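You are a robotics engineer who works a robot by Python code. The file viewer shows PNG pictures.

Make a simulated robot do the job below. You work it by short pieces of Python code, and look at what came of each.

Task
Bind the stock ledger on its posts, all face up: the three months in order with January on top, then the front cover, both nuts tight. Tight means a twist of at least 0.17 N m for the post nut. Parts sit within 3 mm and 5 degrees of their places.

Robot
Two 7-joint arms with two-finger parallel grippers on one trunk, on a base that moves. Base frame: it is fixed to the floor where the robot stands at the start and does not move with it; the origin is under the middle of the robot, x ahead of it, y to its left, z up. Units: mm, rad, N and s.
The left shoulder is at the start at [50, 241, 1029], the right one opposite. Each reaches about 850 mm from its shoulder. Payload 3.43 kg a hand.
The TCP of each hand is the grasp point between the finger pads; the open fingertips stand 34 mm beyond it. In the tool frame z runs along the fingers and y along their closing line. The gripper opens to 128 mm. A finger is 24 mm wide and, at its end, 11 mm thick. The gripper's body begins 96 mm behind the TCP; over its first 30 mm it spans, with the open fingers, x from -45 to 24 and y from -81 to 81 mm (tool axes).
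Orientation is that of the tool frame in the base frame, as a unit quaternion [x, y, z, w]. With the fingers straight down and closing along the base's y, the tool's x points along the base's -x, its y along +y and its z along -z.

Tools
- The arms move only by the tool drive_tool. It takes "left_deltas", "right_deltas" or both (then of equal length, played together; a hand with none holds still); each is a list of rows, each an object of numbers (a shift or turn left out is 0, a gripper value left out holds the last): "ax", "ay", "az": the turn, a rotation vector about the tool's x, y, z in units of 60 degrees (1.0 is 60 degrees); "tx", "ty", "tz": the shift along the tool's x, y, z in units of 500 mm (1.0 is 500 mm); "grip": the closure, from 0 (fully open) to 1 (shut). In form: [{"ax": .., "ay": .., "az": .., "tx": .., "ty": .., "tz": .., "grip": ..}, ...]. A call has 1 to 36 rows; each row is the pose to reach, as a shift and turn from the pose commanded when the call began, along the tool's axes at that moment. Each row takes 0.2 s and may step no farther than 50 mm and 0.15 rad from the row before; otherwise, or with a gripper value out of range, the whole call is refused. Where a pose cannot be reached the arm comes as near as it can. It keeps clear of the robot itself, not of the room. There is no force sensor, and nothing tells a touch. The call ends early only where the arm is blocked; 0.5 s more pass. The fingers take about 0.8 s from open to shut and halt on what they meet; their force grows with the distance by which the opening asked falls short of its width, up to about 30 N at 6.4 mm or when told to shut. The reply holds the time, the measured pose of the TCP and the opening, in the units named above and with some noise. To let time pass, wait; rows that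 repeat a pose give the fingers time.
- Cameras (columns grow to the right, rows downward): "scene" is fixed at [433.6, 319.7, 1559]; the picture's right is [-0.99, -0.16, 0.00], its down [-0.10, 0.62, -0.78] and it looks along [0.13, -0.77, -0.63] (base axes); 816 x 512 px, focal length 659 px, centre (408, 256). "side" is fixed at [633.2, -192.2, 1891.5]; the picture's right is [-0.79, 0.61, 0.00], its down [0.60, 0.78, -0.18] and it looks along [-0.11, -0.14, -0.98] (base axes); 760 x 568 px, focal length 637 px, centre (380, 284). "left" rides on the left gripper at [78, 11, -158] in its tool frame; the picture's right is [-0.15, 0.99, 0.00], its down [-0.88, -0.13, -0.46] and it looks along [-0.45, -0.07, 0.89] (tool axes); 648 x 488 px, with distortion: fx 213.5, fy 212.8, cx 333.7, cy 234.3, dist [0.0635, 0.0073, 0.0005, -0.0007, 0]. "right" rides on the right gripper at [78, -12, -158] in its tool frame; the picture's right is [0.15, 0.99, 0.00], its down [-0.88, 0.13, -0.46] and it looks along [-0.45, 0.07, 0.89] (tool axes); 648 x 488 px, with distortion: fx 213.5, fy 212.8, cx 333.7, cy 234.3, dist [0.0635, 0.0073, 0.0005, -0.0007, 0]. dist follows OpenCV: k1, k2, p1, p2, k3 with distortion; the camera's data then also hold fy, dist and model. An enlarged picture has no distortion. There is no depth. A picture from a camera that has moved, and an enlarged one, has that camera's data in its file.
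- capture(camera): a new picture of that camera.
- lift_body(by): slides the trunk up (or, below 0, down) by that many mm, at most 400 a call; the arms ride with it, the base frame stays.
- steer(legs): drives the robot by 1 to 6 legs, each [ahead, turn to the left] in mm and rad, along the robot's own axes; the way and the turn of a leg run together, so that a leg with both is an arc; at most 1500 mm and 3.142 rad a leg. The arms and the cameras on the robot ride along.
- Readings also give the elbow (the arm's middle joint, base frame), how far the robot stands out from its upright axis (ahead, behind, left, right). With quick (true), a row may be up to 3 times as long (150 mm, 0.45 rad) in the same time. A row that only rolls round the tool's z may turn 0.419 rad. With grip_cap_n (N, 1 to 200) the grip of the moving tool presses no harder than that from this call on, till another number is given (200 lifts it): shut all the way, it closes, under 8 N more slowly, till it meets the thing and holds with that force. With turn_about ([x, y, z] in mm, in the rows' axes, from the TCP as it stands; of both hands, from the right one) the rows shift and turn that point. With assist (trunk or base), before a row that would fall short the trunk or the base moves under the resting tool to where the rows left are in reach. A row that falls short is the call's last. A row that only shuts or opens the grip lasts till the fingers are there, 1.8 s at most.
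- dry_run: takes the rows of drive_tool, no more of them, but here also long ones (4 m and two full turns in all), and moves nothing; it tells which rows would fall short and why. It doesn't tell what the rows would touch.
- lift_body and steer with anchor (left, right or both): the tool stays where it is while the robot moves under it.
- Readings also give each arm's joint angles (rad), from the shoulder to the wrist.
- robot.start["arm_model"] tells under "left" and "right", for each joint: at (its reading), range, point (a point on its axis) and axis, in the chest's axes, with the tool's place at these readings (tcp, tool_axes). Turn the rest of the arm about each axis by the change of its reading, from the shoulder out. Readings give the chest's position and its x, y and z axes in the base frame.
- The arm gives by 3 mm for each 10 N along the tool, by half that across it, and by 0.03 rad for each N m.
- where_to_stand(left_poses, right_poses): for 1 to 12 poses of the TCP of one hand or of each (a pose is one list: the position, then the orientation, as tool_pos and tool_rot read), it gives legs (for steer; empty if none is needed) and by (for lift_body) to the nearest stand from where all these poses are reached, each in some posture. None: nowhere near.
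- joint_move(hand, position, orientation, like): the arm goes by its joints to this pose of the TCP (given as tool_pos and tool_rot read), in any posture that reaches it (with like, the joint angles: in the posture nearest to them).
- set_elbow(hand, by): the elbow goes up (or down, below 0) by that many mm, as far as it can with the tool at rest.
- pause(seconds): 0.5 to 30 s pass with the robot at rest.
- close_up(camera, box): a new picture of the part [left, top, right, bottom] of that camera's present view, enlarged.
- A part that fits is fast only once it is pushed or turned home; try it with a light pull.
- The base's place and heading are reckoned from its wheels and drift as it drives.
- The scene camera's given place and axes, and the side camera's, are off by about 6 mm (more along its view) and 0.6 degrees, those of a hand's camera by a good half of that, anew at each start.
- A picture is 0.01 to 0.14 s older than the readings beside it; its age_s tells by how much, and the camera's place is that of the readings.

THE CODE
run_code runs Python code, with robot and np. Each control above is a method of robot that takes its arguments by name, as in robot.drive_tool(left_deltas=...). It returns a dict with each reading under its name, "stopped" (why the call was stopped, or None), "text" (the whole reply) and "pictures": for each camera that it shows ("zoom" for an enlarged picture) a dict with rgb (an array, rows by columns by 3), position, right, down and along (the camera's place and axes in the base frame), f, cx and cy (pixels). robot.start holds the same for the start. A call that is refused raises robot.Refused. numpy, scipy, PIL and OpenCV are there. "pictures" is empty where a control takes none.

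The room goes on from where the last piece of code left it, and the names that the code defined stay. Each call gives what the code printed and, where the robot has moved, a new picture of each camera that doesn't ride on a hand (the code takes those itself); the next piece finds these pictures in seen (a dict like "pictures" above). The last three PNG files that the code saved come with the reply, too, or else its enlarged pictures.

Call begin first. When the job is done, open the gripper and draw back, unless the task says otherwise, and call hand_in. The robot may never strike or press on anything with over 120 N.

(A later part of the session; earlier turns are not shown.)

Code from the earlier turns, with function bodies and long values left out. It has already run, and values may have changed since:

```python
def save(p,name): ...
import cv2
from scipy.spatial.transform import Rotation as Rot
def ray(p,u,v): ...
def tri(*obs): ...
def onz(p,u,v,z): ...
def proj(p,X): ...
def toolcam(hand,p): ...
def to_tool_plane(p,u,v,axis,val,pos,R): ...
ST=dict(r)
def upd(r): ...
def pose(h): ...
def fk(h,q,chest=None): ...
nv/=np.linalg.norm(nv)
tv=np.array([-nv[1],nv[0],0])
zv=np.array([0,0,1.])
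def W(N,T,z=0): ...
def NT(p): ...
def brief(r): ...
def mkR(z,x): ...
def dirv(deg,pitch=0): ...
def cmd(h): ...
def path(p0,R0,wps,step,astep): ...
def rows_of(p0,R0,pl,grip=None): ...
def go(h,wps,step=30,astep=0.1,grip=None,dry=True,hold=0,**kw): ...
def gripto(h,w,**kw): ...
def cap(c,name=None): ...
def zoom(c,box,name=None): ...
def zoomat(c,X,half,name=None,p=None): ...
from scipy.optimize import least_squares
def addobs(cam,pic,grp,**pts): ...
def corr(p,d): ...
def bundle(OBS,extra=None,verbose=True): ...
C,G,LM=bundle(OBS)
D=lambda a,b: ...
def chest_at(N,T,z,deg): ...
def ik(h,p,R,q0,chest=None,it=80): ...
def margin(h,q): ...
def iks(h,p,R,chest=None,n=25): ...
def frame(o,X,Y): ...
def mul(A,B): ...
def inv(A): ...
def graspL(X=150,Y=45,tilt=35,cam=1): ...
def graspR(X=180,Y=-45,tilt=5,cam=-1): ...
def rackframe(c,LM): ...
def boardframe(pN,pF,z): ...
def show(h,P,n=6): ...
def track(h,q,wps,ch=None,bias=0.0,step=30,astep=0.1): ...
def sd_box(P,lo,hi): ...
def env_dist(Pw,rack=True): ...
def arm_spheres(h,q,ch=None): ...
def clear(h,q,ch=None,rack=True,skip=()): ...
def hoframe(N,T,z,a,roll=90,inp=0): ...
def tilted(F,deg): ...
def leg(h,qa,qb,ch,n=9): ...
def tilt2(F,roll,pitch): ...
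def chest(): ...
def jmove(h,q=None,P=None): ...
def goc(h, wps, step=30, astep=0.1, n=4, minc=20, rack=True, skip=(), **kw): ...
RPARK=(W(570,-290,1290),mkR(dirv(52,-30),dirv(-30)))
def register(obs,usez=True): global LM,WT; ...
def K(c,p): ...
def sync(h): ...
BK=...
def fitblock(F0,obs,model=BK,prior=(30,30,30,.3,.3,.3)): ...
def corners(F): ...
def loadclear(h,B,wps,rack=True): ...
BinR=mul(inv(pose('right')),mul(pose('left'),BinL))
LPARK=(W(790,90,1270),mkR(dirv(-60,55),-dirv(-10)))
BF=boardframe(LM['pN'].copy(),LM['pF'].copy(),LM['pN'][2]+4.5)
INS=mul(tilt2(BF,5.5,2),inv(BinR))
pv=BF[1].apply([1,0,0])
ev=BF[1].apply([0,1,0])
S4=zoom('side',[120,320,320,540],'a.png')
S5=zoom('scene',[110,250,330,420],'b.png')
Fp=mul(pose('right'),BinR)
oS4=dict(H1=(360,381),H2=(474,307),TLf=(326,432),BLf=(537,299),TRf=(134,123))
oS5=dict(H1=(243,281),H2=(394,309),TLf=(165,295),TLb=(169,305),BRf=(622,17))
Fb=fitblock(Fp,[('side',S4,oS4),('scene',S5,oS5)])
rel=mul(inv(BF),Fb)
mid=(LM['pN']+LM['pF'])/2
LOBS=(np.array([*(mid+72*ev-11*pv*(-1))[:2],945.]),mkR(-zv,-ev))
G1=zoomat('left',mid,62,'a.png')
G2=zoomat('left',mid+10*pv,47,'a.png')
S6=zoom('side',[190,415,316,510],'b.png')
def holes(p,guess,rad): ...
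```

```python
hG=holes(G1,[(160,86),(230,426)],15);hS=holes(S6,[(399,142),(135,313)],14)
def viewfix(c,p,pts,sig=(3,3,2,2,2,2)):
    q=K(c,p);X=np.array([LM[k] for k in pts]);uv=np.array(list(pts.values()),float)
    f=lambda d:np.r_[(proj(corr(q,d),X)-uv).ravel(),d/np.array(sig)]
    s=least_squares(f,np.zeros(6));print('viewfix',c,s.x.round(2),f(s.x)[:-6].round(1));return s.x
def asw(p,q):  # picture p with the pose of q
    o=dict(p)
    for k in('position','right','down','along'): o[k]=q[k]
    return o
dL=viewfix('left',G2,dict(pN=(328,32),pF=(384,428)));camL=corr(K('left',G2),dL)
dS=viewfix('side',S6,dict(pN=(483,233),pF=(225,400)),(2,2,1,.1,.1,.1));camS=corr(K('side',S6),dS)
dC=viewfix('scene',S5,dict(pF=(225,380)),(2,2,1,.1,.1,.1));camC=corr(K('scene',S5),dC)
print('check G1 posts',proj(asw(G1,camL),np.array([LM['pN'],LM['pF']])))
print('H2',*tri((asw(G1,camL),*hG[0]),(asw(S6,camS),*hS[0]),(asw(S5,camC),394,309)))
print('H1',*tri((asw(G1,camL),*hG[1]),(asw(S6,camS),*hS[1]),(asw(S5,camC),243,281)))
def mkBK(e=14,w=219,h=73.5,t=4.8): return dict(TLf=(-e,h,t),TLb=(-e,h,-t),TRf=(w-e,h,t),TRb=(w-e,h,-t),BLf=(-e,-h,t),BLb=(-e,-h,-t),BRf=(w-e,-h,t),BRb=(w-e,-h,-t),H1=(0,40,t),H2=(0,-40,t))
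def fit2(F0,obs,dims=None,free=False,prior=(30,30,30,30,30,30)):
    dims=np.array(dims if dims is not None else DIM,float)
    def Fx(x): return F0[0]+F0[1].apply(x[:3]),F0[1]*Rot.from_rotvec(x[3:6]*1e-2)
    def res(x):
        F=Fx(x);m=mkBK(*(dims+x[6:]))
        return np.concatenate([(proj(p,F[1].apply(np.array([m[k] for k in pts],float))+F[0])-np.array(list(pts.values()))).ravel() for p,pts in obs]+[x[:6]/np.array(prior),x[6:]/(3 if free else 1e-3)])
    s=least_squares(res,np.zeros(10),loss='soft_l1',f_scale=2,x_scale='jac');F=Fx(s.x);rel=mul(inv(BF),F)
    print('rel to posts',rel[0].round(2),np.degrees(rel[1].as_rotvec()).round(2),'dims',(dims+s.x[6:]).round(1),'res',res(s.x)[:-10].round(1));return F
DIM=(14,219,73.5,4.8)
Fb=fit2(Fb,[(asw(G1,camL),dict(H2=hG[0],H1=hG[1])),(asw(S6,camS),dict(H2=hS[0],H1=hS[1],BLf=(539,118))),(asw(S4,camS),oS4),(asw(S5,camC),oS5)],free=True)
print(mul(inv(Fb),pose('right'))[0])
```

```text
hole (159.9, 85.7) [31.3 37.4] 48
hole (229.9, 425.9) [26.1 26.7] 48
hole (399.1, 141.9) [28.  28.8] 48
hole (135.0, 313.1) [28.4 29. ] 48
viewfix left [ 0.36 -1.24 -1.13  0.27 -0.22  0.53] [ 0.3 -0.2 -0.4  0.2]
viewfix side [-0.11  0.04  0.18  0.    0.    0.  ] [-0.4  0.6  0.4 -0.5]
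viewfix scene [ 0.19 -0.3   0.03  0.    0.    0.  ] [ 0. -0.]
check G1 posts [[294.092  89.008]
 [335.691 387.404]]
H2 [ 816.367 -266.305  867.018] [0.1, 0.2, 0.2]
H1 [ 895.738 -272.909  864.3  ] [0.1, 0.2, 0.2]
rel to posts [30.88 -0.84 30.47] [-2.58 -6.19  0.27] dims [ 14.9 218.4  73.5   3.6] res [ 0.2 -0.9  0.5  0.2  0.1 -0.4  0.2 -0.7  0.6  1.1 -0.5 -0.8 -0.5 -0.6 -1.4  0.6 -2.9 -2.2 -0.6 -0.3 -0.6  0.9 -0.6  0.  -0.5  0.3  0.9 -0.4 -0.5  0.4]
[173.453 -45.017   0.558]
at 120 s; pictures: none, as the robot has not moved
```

```python
DIM=(14.5,218.5,73.5,4.6)
def boxof(p,full):  # box of an enlarged picture, as asked
    return None
pL=cap('left');uv=proj(pL,mid)[0];LB2=[uv[0]-82,uv[1]-62,uv[0]+82,uv[1]+62];SB2=[190,415,316,510];CB2=[120,320,260,408]
REF=zoom('left',LB2);camL=asw(REF,camL)
def drift(p,ref,roi):
    a=cv2.cvtColor(ref['rgb'],cv2.COLOR_RGB2GRAY).astype(np.float32);b=cv2.cvtColor(p['rgb'],cv2.COLOR_RGB2GRAY).astype(np.float32)
    l,t,r_,bt=roi;m=cv2.matchTemplate(b[t-20:bt+20,l-20:r_+20],a[t:bt,l:r_],cv2.TM_CCOEFF_NORMED);j,i=np.unravel_index(m.argmax(),m.shape)
    sx=sy=0
    if 0<i<40 and 0<j<40:
        sx=0.5*(m[j,i-1]-m[j,i+1])/(m[j,i-1]-2*m[j,i]+m[j,i+1]);sy=0.5*(m[j-1,i]-m[j+1,i])/(m[j-1,i]-2*m[j,i]+m[j+1,i])
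    return np.array([i-20+sx,j-20+sy]),m.max()
ROI=(520,90,625,460)
def measure(save_=True,usescene=False):
    global Fb,BinR,ML,MS
    ML=zoom('left',LB2,'a.png' if save_ else None);MS=zoom('side',SB2,'b.png' if save_ else None)
    d,sc_=drift(ML,REF,ROI);print('left view drift px',d.round(1),round(float(sc_),2))
    cl=asw(ML,camL);cl['cx']=cl['cx']+d[0];cl['cy']=cl['cy']+d[1];cs=asw(MS,camS)
    F=mul(pose('right'),BinR);m=mkBK(*DIM);Hs=F[1].apply(np.array([m['H2'],m['H1']]))+F[0]
    a=holes(ML,proj(cl,Hs),15);b=holes(MS,proj(cs,Hs),14)
    (h2,r2),(h1,r1)=[tri((cl,*a[i]),(cs,*b[i])) for i in(0,1)]
    Y=(h1-h2)/np.linalg.norm(h1-h2);Fn=frame([0,0,0],np.cross(Y,F[1].apply([0,0,1])),Y)[1]
    Fb=((h1+h2)/2-Fn.apply([0,0,DIM[3]]),Fn);rel=mul(inv(BF),Fb)
    print('rel',rel[0].round(2),np.degrees(rel[1].as_rotvec()).round(2),'span',np.linalg.norm(h1-h2).round(2),r2,r1,'pred diff',BF[1].inv().apply(Fb[0]-F[0]).round(1))
    return rel
def blockto(x,y,z,roll,pitch,yaw=0,step=6,**kw):
    global Fb
    T=mul(BF,(np.array([x,y,z],float),Rot.from_rotvec(np.radians([-pitch,-roll,yaw]))))
    D_=mul(T,inv(Fb));r=go('right',mul(D_,cmd('right')),step=step,astep=0.02,**kw);Fb=T;return r
BinR=mul(inv(pose('right')),Fb)
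blockto(-0.4,0,14,7.2,2);rel=measure()
```

```text
right at [ 891.556 -116.161  868.6  ] err [0.253 0.102 0.087] [ 0.007  0.002 -0.002] grip 9.8 elbow [ 384.575 -273.98   928.8  ] q [0.538, -0.29, -0.705, 0.873, -0.499, 0.098, 2.096]
left view drift px [ 0.  -1.1] 1.0
hole (294.6, 74.0) [29.4 35.4] 41
hole (338.7, 400.9) [24.6 26. ] 48
hole (467.9, 246.6) [27.3 28.3] 48
hole (205.8, 415.0) [28.3 29. ] 48
rel [-0.53  0.09 16.21] [ 0.24 -7.14 -0.15] span 78.88 [0.2, 0.2] [0.2, 0.2] pred diff [-0.1 -1.8  2.7]
at 122 s; pictures: scene, side, a.png, b.png
```

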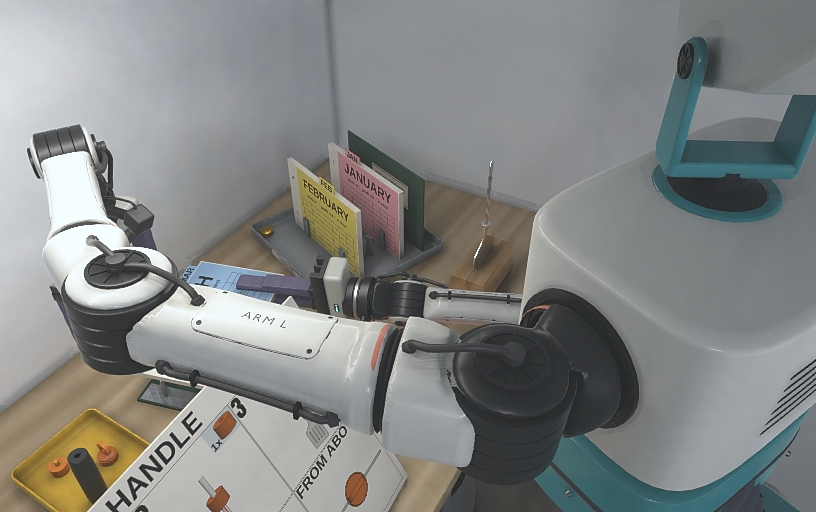

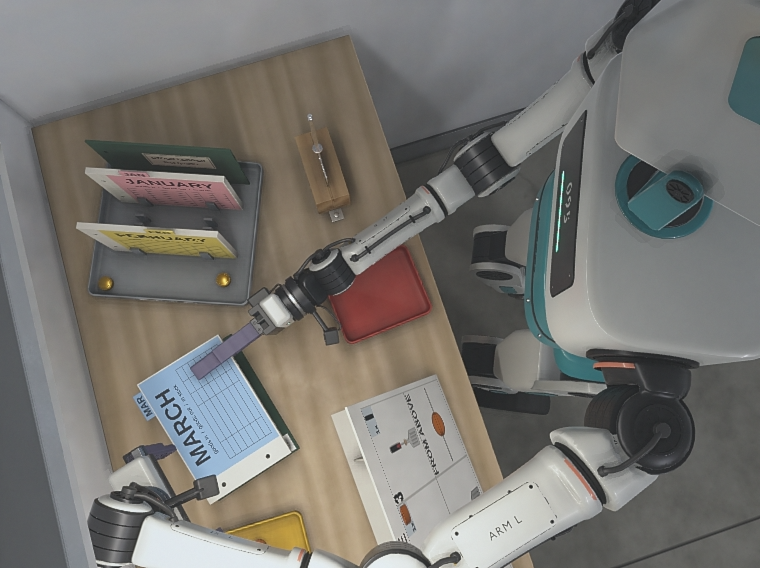

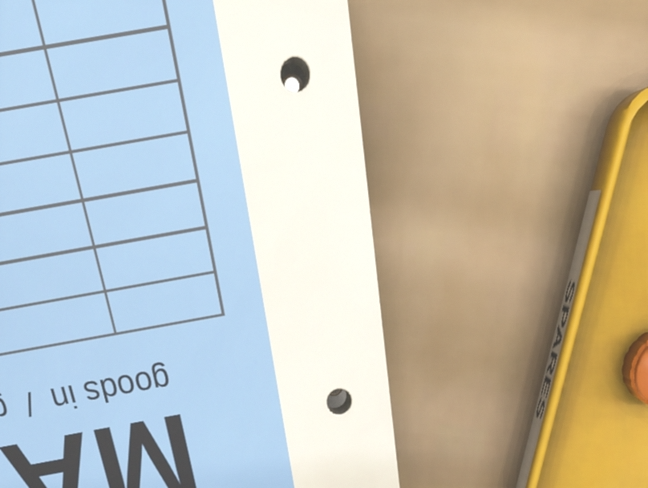

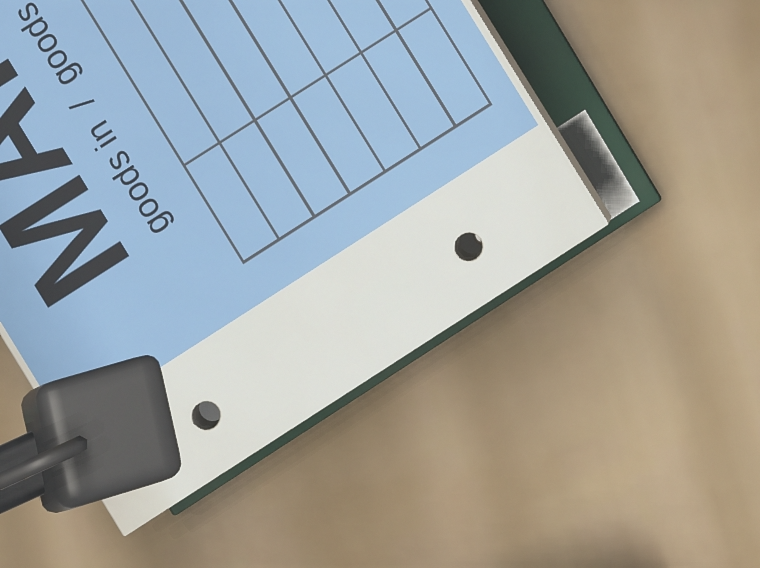

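```python
from scipy.ndimage import map_coordinates as mc
def hole1(p,cam,F,hc,rad=3.9,search=3.0,thr=12):
    # fit the rim of a hole, as a circle in the plane of the face; gives its centre in the picture
    g=p['rgb'].astype(float).mean(2);c=np.array(hc,float);A=np.linspace(0,2*np.pi,60,endpoint=False)
    for it in range(4):
        P=[]
        for a in A:
            rr=np.linspace(rad+(search if it<2 else 1.5),rad*0.3,70);L=c+np.stack([rr*np.cos(a),rr*np.sin(a),0*rr],1)
            uv=proj(cam,F[1].apply(L)+F[0]);pr=mc(g,[uv[:,1],uv[:,0]],order=1,mode='nearest');bg=np.median(pr[:6]);dv=bg-pr
            if dv.max()<thr*1.5: continue
            i=np.argmax(dv>max(thr,0.4*dv.max()));P.append(L[i,:2])
        P=np.array(P)
        s=least_squares(lambda x:np.linalg.norm(P-x,axis=1)-rad,c[:2],loss='cauchy',f_scale=0.15);c[:2]=s.x
    e=np.linalg.norm(P-c[:2],axis=1)
    return tuple(proj(cam,F[1].apply(c)+F[0])[0].round(1)),round(float(np.median(e)),2),int((np.abs(e-rad)<0.3).sum())
SPAN=float(np.linalg.norm(LM['pN']-LM['pF']))
def measure(new=True,thr=12):
    global Fb,ML,MS
    if new: ML=zoom('left',LB2,'a.png');MS=zoom('side',SB2,'b.png')
    d,sc_=drift(ML,REF,ROI)
    cl=asw(ML,camL);cl['cx']=cl['cx']+d[0];cl['cy']=cl['cy']+d[1];cs=asw(MS,camS)
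    F=mul(pose('right'),BinR);Hm=np.array([[0,-SPAN/2,DIM[3]],[0,SPAN/2,DIM[3]]])
    a=[hole1(ML,cl,F,h,thr=thr) for h in Hm];b=[hole1(MS,cs,F,h,thr=thr) for h in Hm]
    print('drift',d.round(1),round(float(sc_),2),'holes',[x[1:] for x in a+b])
    Fx=lambda x:(F[0]+F[1].apply(x[:3]),F[1]*Rot.from_rotvec(np.radians(x[3:])))
    def res(x):
        G_=Fx(x);X=G_[1].apply(Hm)+G_[0]
        return np.r_[(proj(cl,X)-[h[0] for h in a]).ravel()/0.6,(proj(cs,X)-[h[0] for h in b]).ravel()/0.6,x/np.array([3,3,1.5,.3,.3,1])]
    s=least_squares(res,np.zeros(6),loss='soft_l1');Fb=Fx(s.x);rel=mul(inv(BF),Fb)
    print('rel',rel[0].round(2),np.degrees(rel[1].as_rotvec()).round(2),'vs hand',s.x.round(1),'res',res(s.x)[:8].round(1));return rel
rel=measure(False)
blockto(-0.5,0,4,7.2,2,step=3);rel=measure()
```

```text
drift [ 0.  -1.1] 1.0 holes [(3.69, 31), (3.65, 37), (3.61, 32), (3.72, 42)]
rel [-0.44  0.46 14.  ] [-1.88 -7.13  0.05] vs hand [ 0.  -1.4  0.4  0.2  0.   0.1] res [ 0.4 -0.1  0.8  0.1 -3.   0.1  0.6 -2.8]
right at [ 889.853 -116.444  858.3  ] err [-0.861 -0.165 -0.526] [ 0.003  0.002 -0.003] grip 9.8 elbow [ 384.613 -267.179  926.4  ] q [0.529, -0.309, -0.668, 0.829, -0.506, 0.14, 2.063]
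drift [ 0.  -1.8] 1.0 holes [(3.69, 34), (3.71, 34), (3.75, 43), (3.74, 35)]
rel [-0.77 -0.27  4.06] [-1.84 -7.23  0.07] vs hand [-0.1 -0.5  1.1  0.1  0.   0.1] res [ 1.6  0.1  1.9 -0.9 -2.9 -0.4 -0.2 -2.5]
at 123 s; pictures: scene, side, a.png, b.png
```

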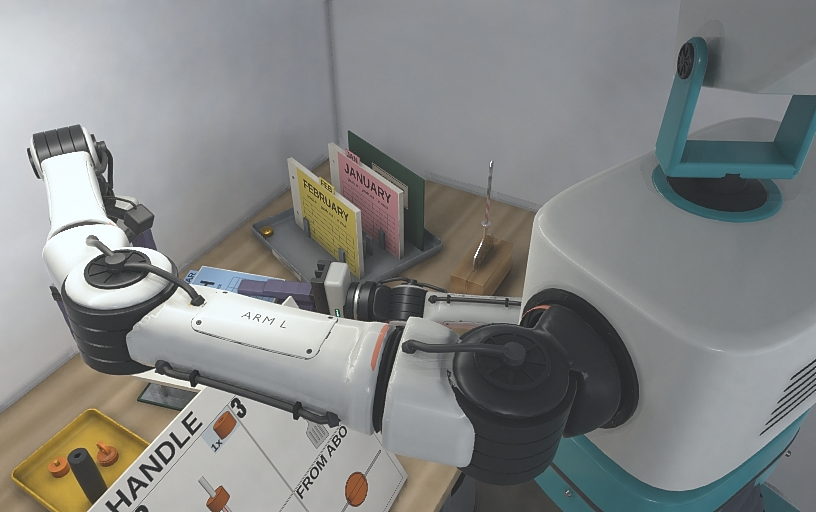

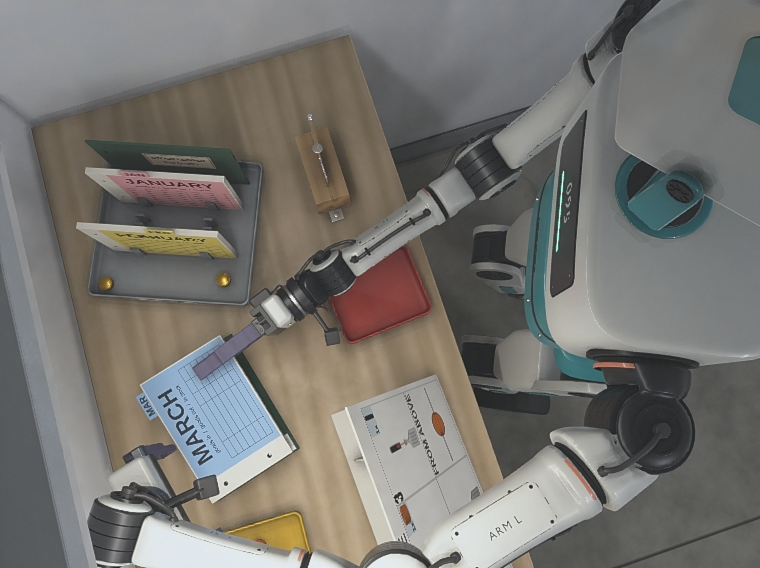

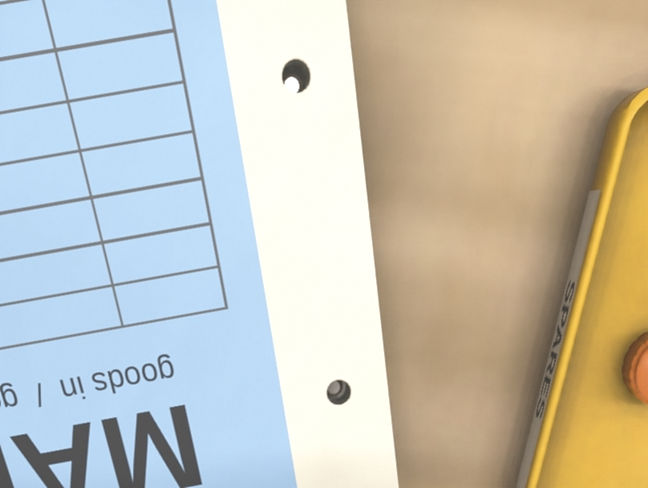

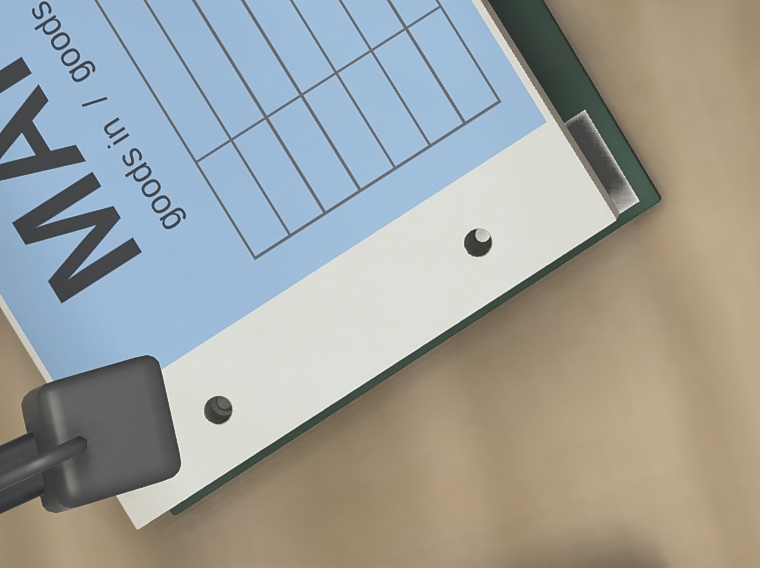

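```python
blockto(-0.4,0.1,-2,7.2,1.9,step=2)
blockto(-0.1,0.1,-7,7.2,1.9,step=2);rel=measure()
F7=cap('right','c.png')
```

```text
right at [ 889.093 -116.395  853.3  ] err [-1.852  0.153  0.58 ] [ 0.004  0.004 -0.002] grip 9.8 elbow [ 382.277 -267.474  931.2  ] q [0.534, -0.311, -0.674, 0.799, -0.408, 0.161, 1.969]
right at [ 891.345 -116.766  847.8  ] err [0.325 0.072 0.08 ] [ 0.004  0.004 -0.002] grip 9.8 elbow [ 387.758 -269.78   931.9  ] q [0.55, -0.311, -0.695, 0.761, -0.274, 0.18, 1.859]
drift [-0.1 -2. ] 1.0 holes [(3.59, 30), (3.66, 34), (3.66, 40), (3.69, 35)]
rel [-0.15 -0.14 -4.46] [-1.87 -7.13 -0.06] vs hand [ 0.1 -1.7  2.8  0.2  0.  -0. ] res [ 0.4  0.2  1.  -1.2 -3.6  0.2  0.1 -2.1]
at 125 s; pictures: scene, side, a.png, b.png, c.png
```

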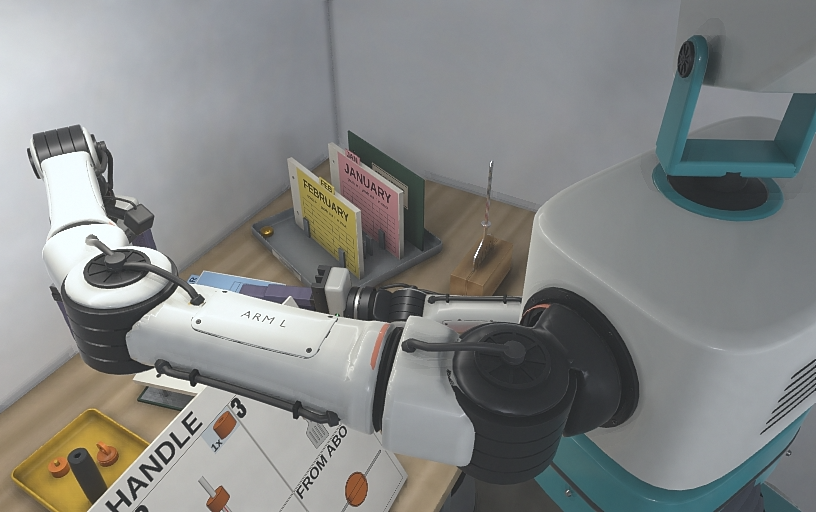

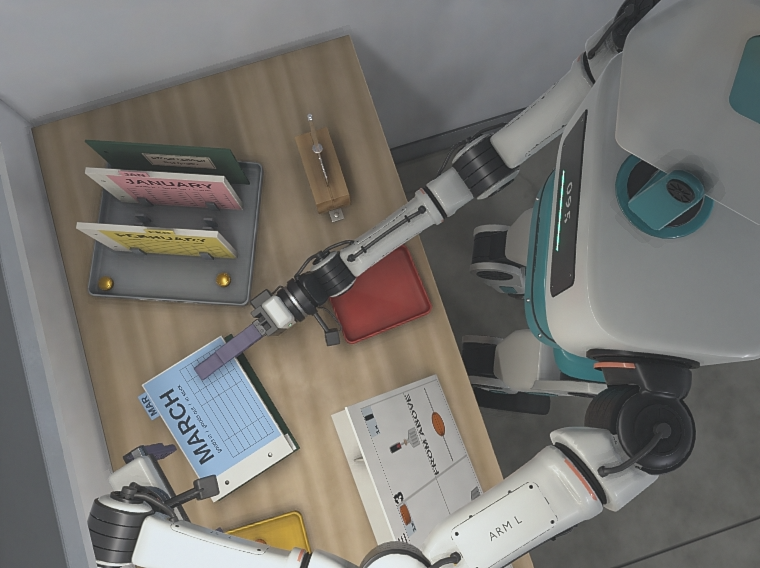

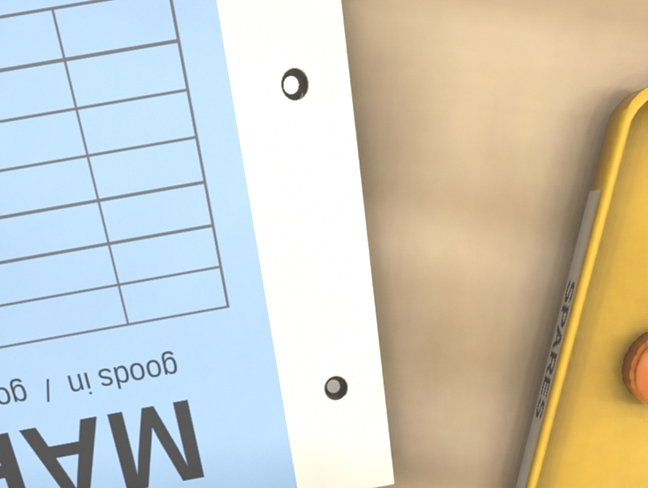

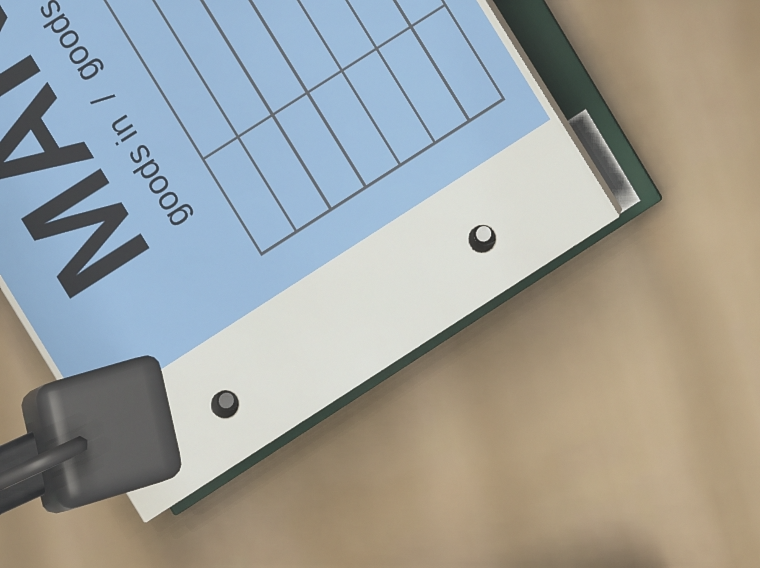

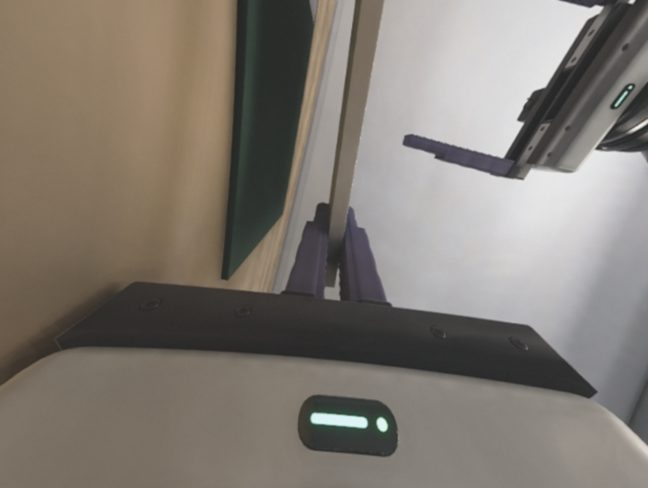

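```python
def openslow(h,w0,w1,dw=4):
    ws=np.arange(w0,w1+0.01,dw);r=upd(robot.drive_tool(**{h+'_deltas':[{'grip':float(1-w/128)} for w in ws]}));print(h,'width',ST[h+'_grip_width'],r['stopped'],NT(pose(h)[0]))
openslow('right',14,30)
ML=zoom('left',LB2,'a.png');MS=zoom('side',SB2,'b.png');F8=cap('right','c.png')
```

```text
right width 30.3 None [ 891.056 -114.747  847.4  ]
at 127 s; pictures: scene, side, a.png, b.png, c.png
```

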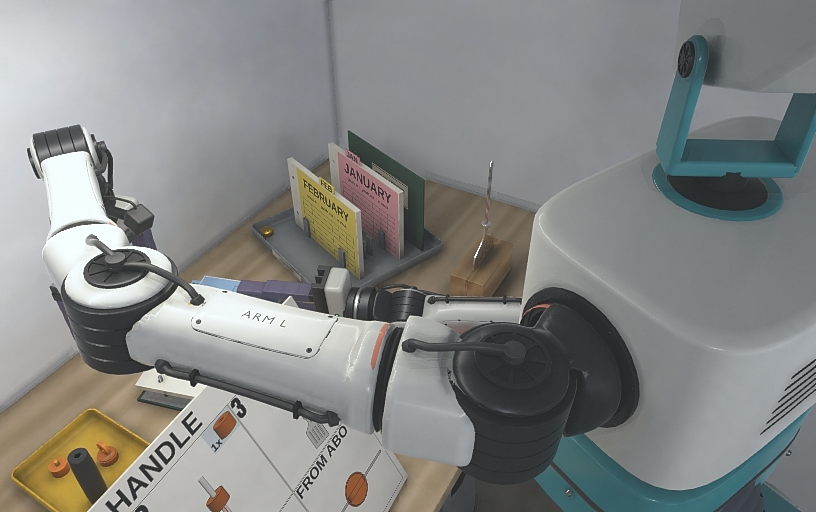

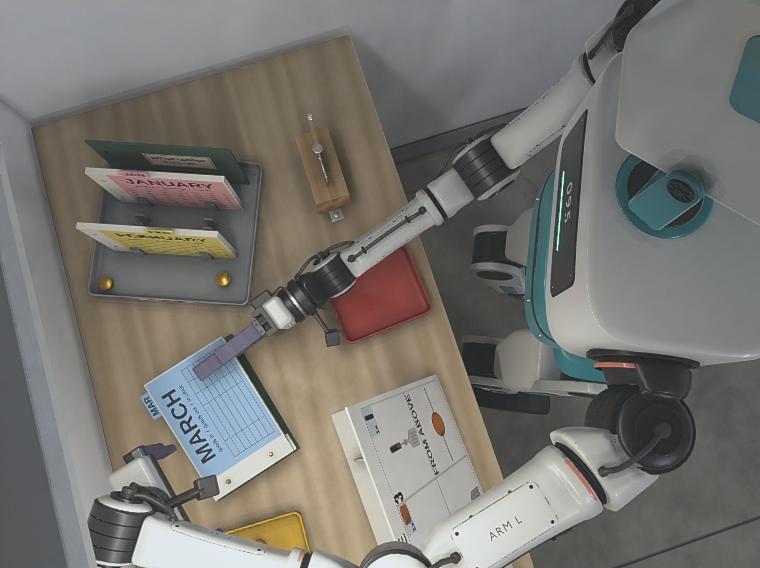

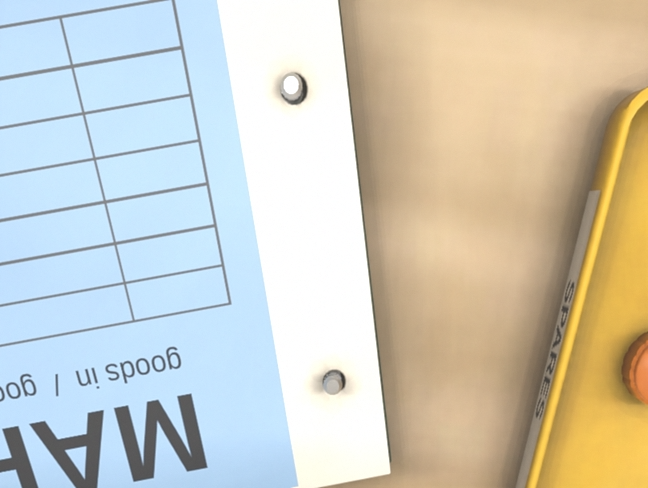

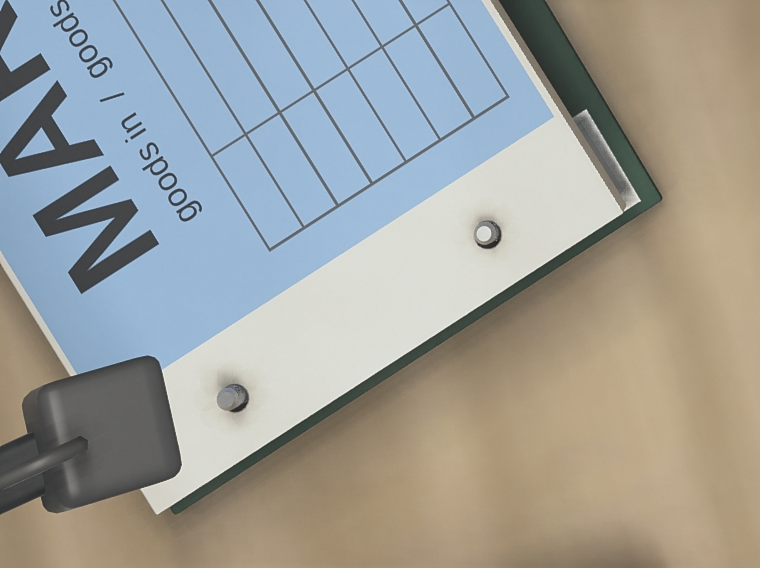

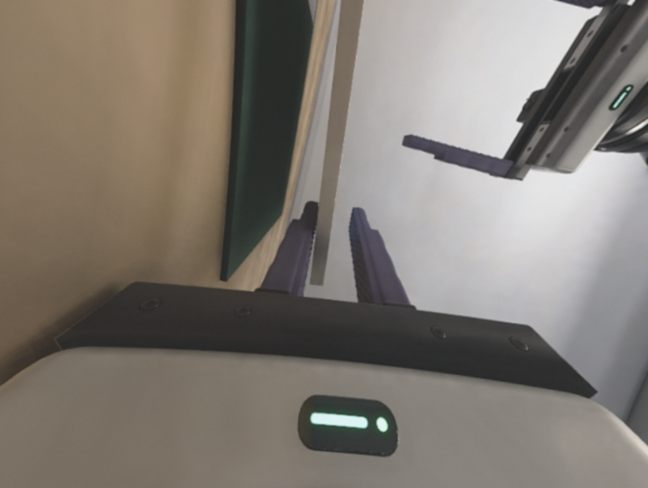

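```python
openslow('right',34,86)
ML=zoom('left',LB2,'a.png');MS=zoom('side',SB2,'b.png');F8=cap('right','c.png')
```

```text
right width 86.3 None [ 890.94  -115.318  847.1  ]
at 130 s; pictures: scene, side, a.png, b.png, c.png
```

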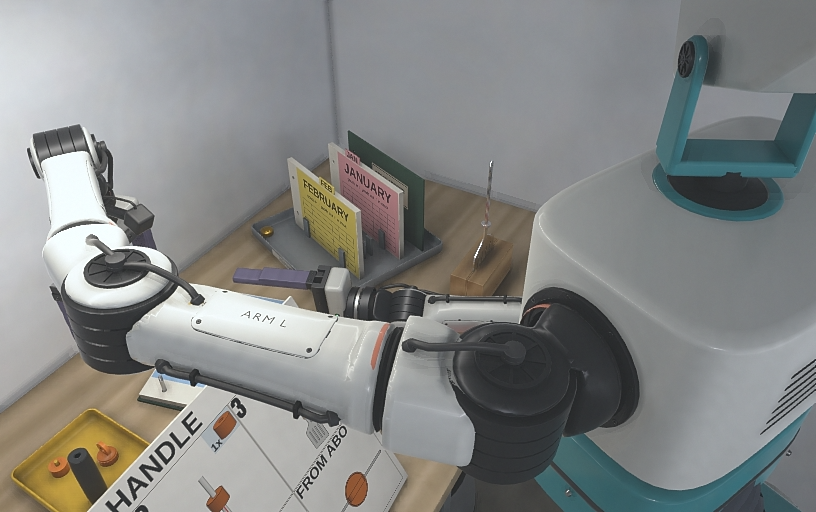

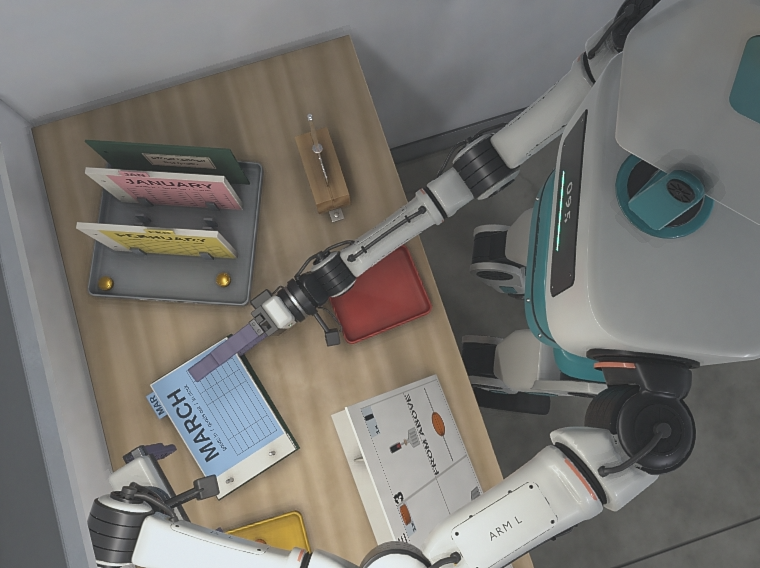

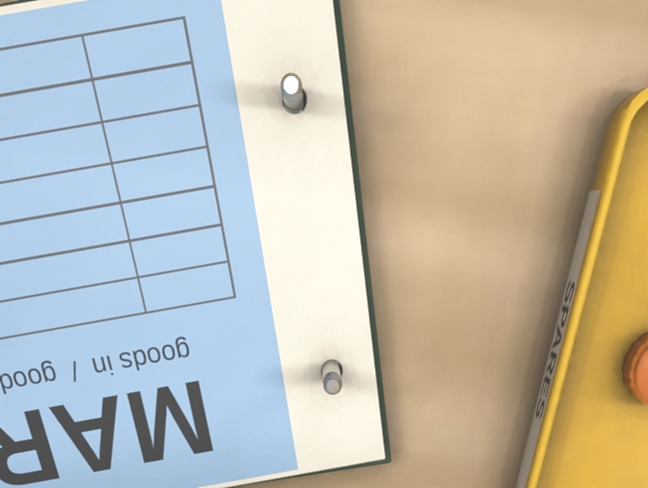

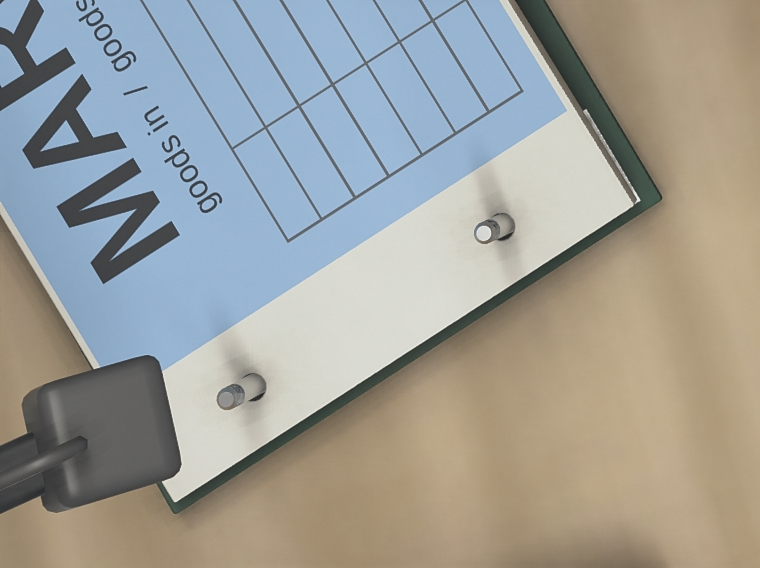

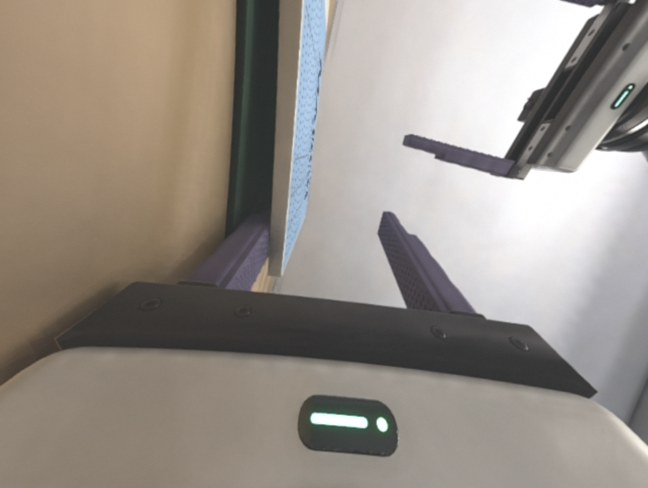

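```python
def withdraw(P0,w,dist,pitch,dz=0):
    p,R=P0;tip=p+R.apply([0,-w/2,34]);d=R.apply([0,0,1]);d[2]=0;d/=np.linalg.norm(d)
    Rn=Rot.from_rotvec(np.cross(zv,d)*np.radians(pitch))*R
    return tip-d*dist+[0,0,dz]-Rn.apply([0,-w/2,34]),Rn
P0=cmd('right');print(NT(P0[1].apply([0,1,0])),NT(withdraw(P0,86,30,5)[1].apply([0,0,1])))
go('right',withdraw(P0,86,30,5),step=5,astep=0.02)
MS=zoom('side',SB2,'b.png');F8=cap('right','c.png');print(clear('right',ST['right_joint angles']))
```

```text
[-0.013  0.115  0.993] [ 0.938  0.327 -0.113]
right at [ 865.825 -125.884  849.7  ] err [-0.575 -0.459 -0.718] [ 0.004 -0.002  0.005] grip 86.3 elbow [ 364.073 -305.718  914.2  ] q [0.508, -0.164, -0.852, 1.047, -0.208, -0.065, 1.948]
(20, 'table', 'body')
at 132 s; pictures: scene, side, b.png, c.png
```

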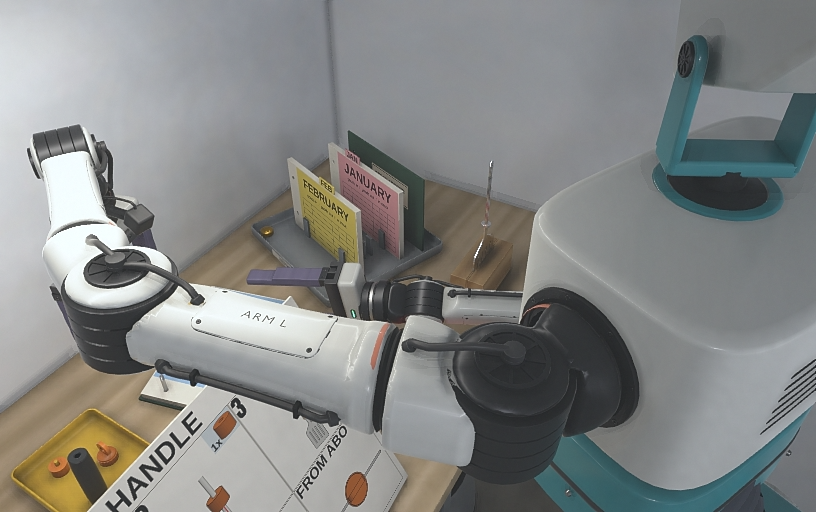

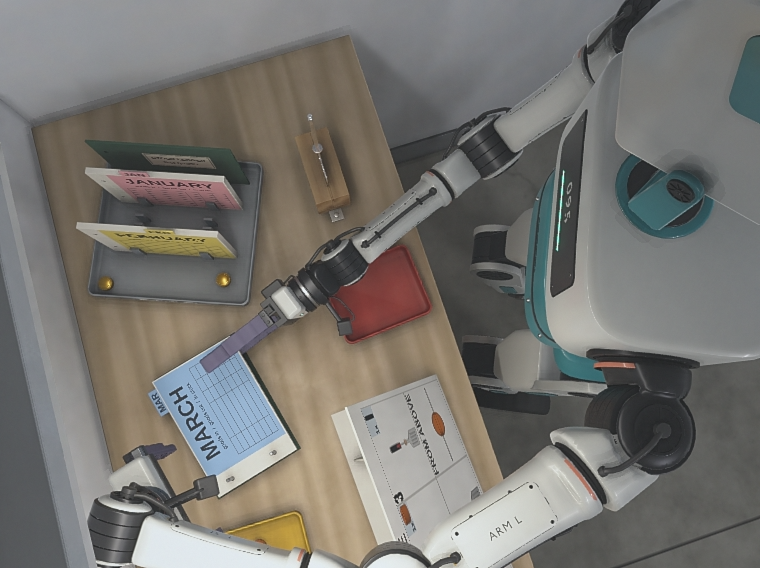

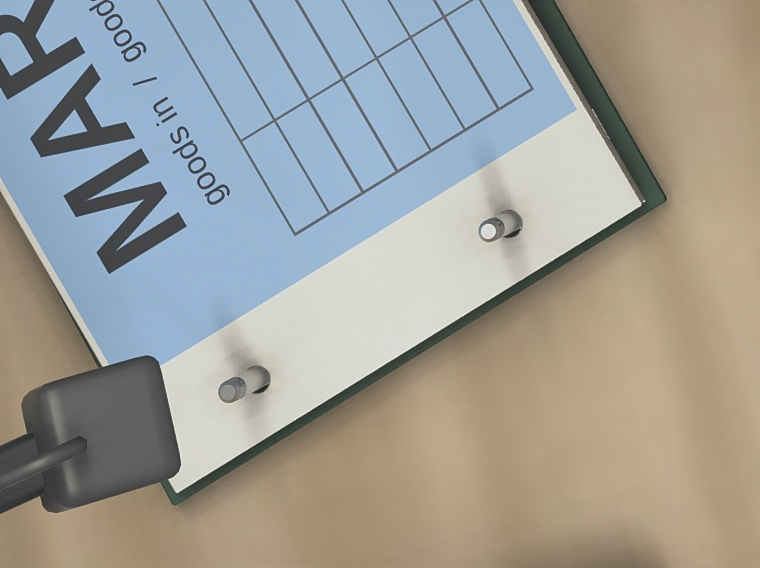

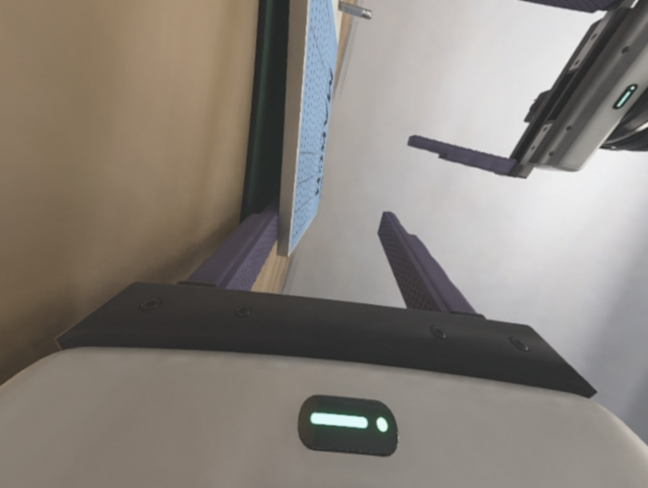

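```python
go('right',withdraw(P0,86,52,8,-3),step=8,astep=0.03)
MS=zoom('side',[130,320,320,510],'a.png');print(clear('right',ST['right_joint angles']))
```

```text
right at [ 847.16 -130.99  849.2 ] err [-0.793  0.869  0.331] [ 0.001 -0.002 -0.   ] grip 86.3 elbow [ 352.666 -327.775  909.9  ] q [0.496, -0.08, -0.915, 1.189, -0.157, -0.182, 1.96]
(18, 'red', 'body')
at 133 s; pictures: scene, side, a.png
```

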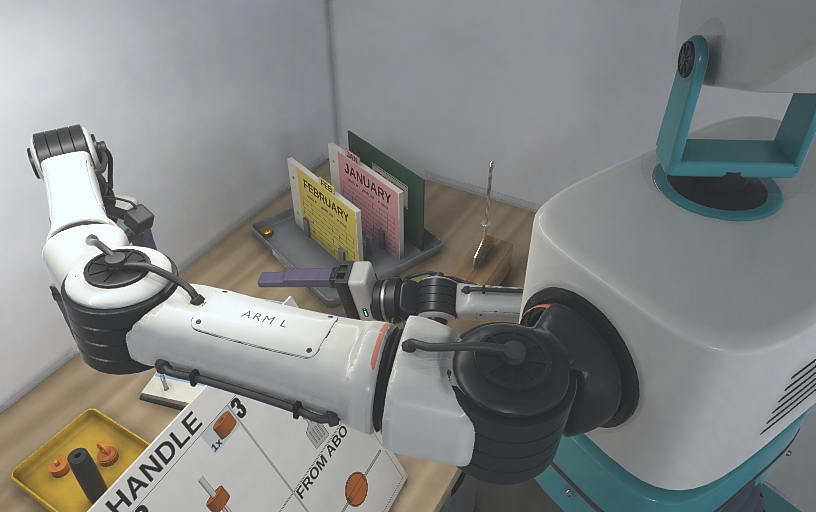

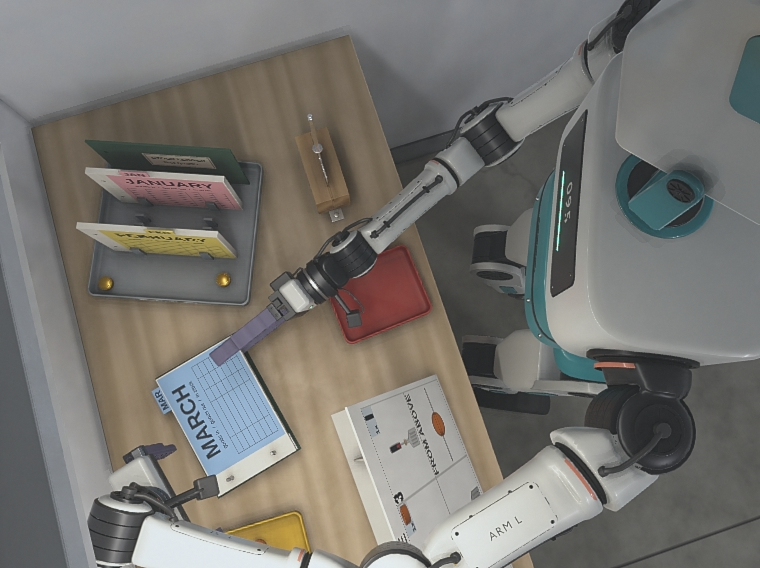

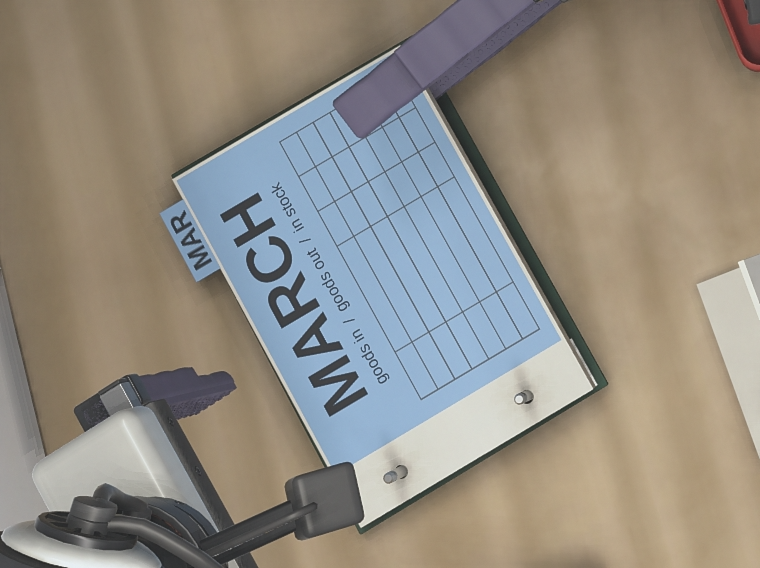

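```python
go('right',withdraw(P0,86,92,14,-4),step=10,astep=0.03)
MS=zoom('side',[130,320,320,510],'a.png');print(clear('right',ST['right_joint angles']));F8=cap('right','c.png');ML=zoom('left',LB2,'b.png')
```

```text
right at [ 812.921 -144.248  850.5  ] err [-2.114 -0.908  0.125] [-0.003 -0.     0.001] grip 86.0 elbow [ 332.686 -360.389  908.5  ] q [0.499, 0.056, -1.0, 1.422, -0.035, -0.401, 1.957]
(19, 'red', 'body')
at 134 s; pictures: scene, side, a.png, c.png, b.png
```

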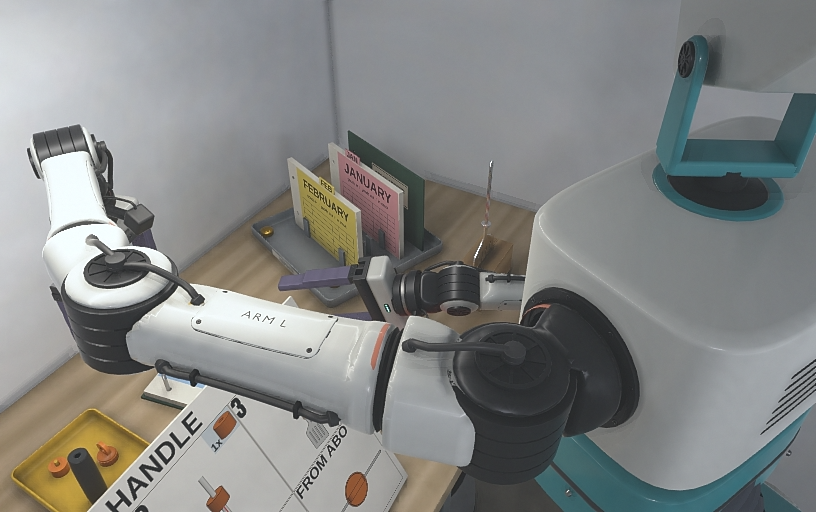

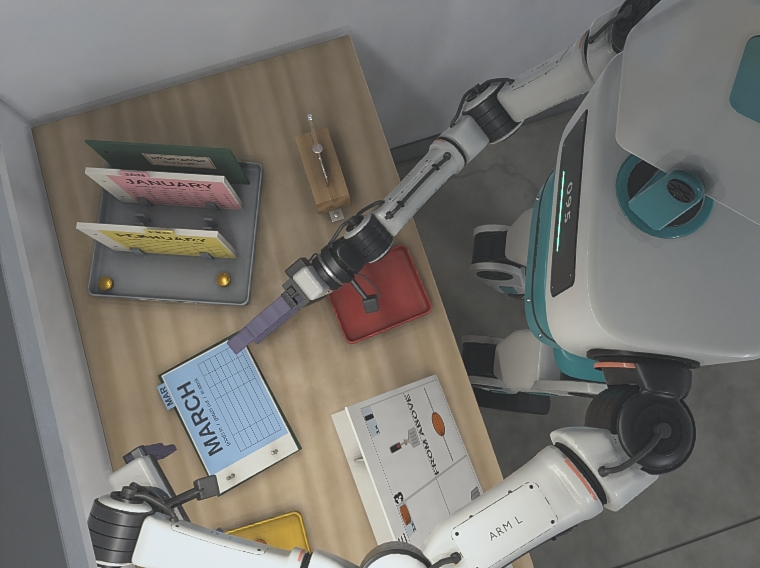

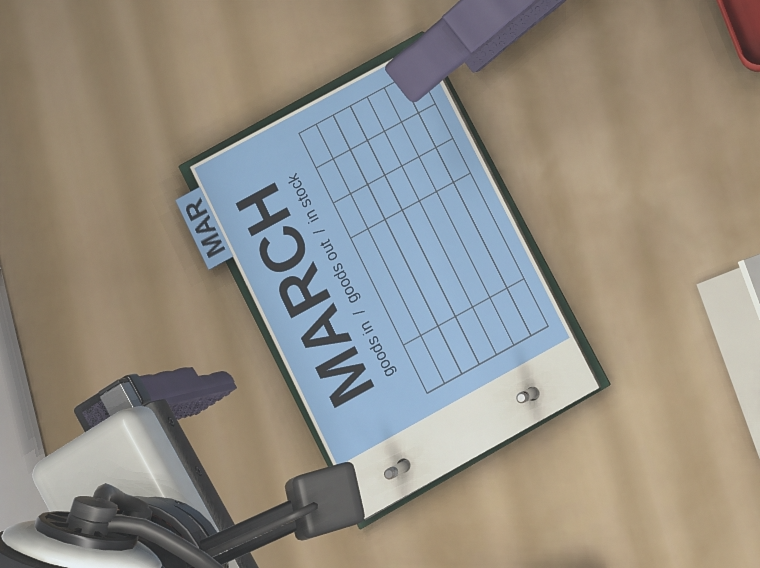

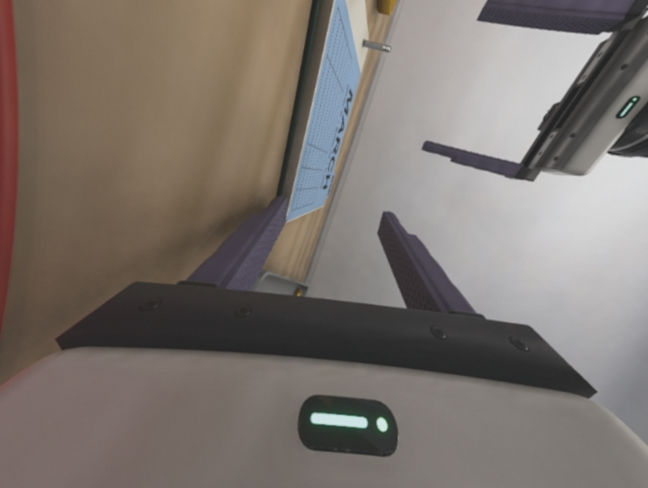

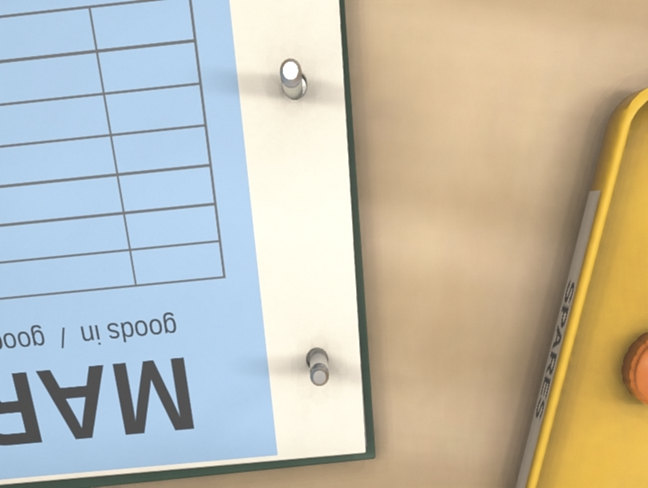

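```python
def setposts(pN,pF):
    global BF,pv,ev,mid
    LM['pN']=np.array(pN);LM['pF']=np.array(pF);BF=boardframe(LM['pN'].copy(),LM['pF'].copy(),ZTIP+4.5)
    pv=BF[1].apply([1,0,0]);ev=BF[1].apply([0,1,0]);mid=(LM['pN']+LM['pF'])/2
    print('posts',NT(LM['pN']),NT(LM['pF']),'span',np.linalg.norm(LM['pN']-LM['pF']).round(2),'angle',np.degrees(np.arctan2(ev@tv,ev@nv)).round(2))
ZTIP=float((LM['pN'][2]+LM['pF'][2])/2)
setposts(onz(asw(MS,camS),521,397,ZTIP),onz(asw(MS,camS),390,473,ZTIP))
def parkright():
    p,R=cmd('right')
    goc('right',[(p+[0,0,60],R),(W(830,-140,1080),R),(W(780,-190,1200),mkR(dirv(40,-10),-zv)),(W(690,-250,1270),RPARK[1]),RPARK],step=30,astep=0.13,minc=12)
def leftup():
    p,R=cmd('left');goc('left',[(p+W(-50,0,150),R),LPARK],step=35)
leftup();parkright()
```

```text
posts [847.956  49.735 826.981] [925.369  65.832 826.981] span 79.07 angle 11.75
left at [ 790.86    88.806 1266.1  ] err [ 0.86  -1.194 -3.9  ] grip 127.9 elbow [ 601.195  370.634 1238.   ] q [2.182, 1.285, -1.304, 1.677, -1.197, 1.77, -2.192] worst (116, 'sign', 'elbow')
right at [ 570.668 -289.819 1288.6  ] err [ 0.668  0.181 -1.4  ] grip 86.0 elbow [ 217.49  -551.025 1000.   ] q [0.572, 0.813, -0.367, 2.262, -0.524, 0.363, 0.492] worst (19, 'wallR', 'elbow')
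at 151 s; pictures: scene, side
```

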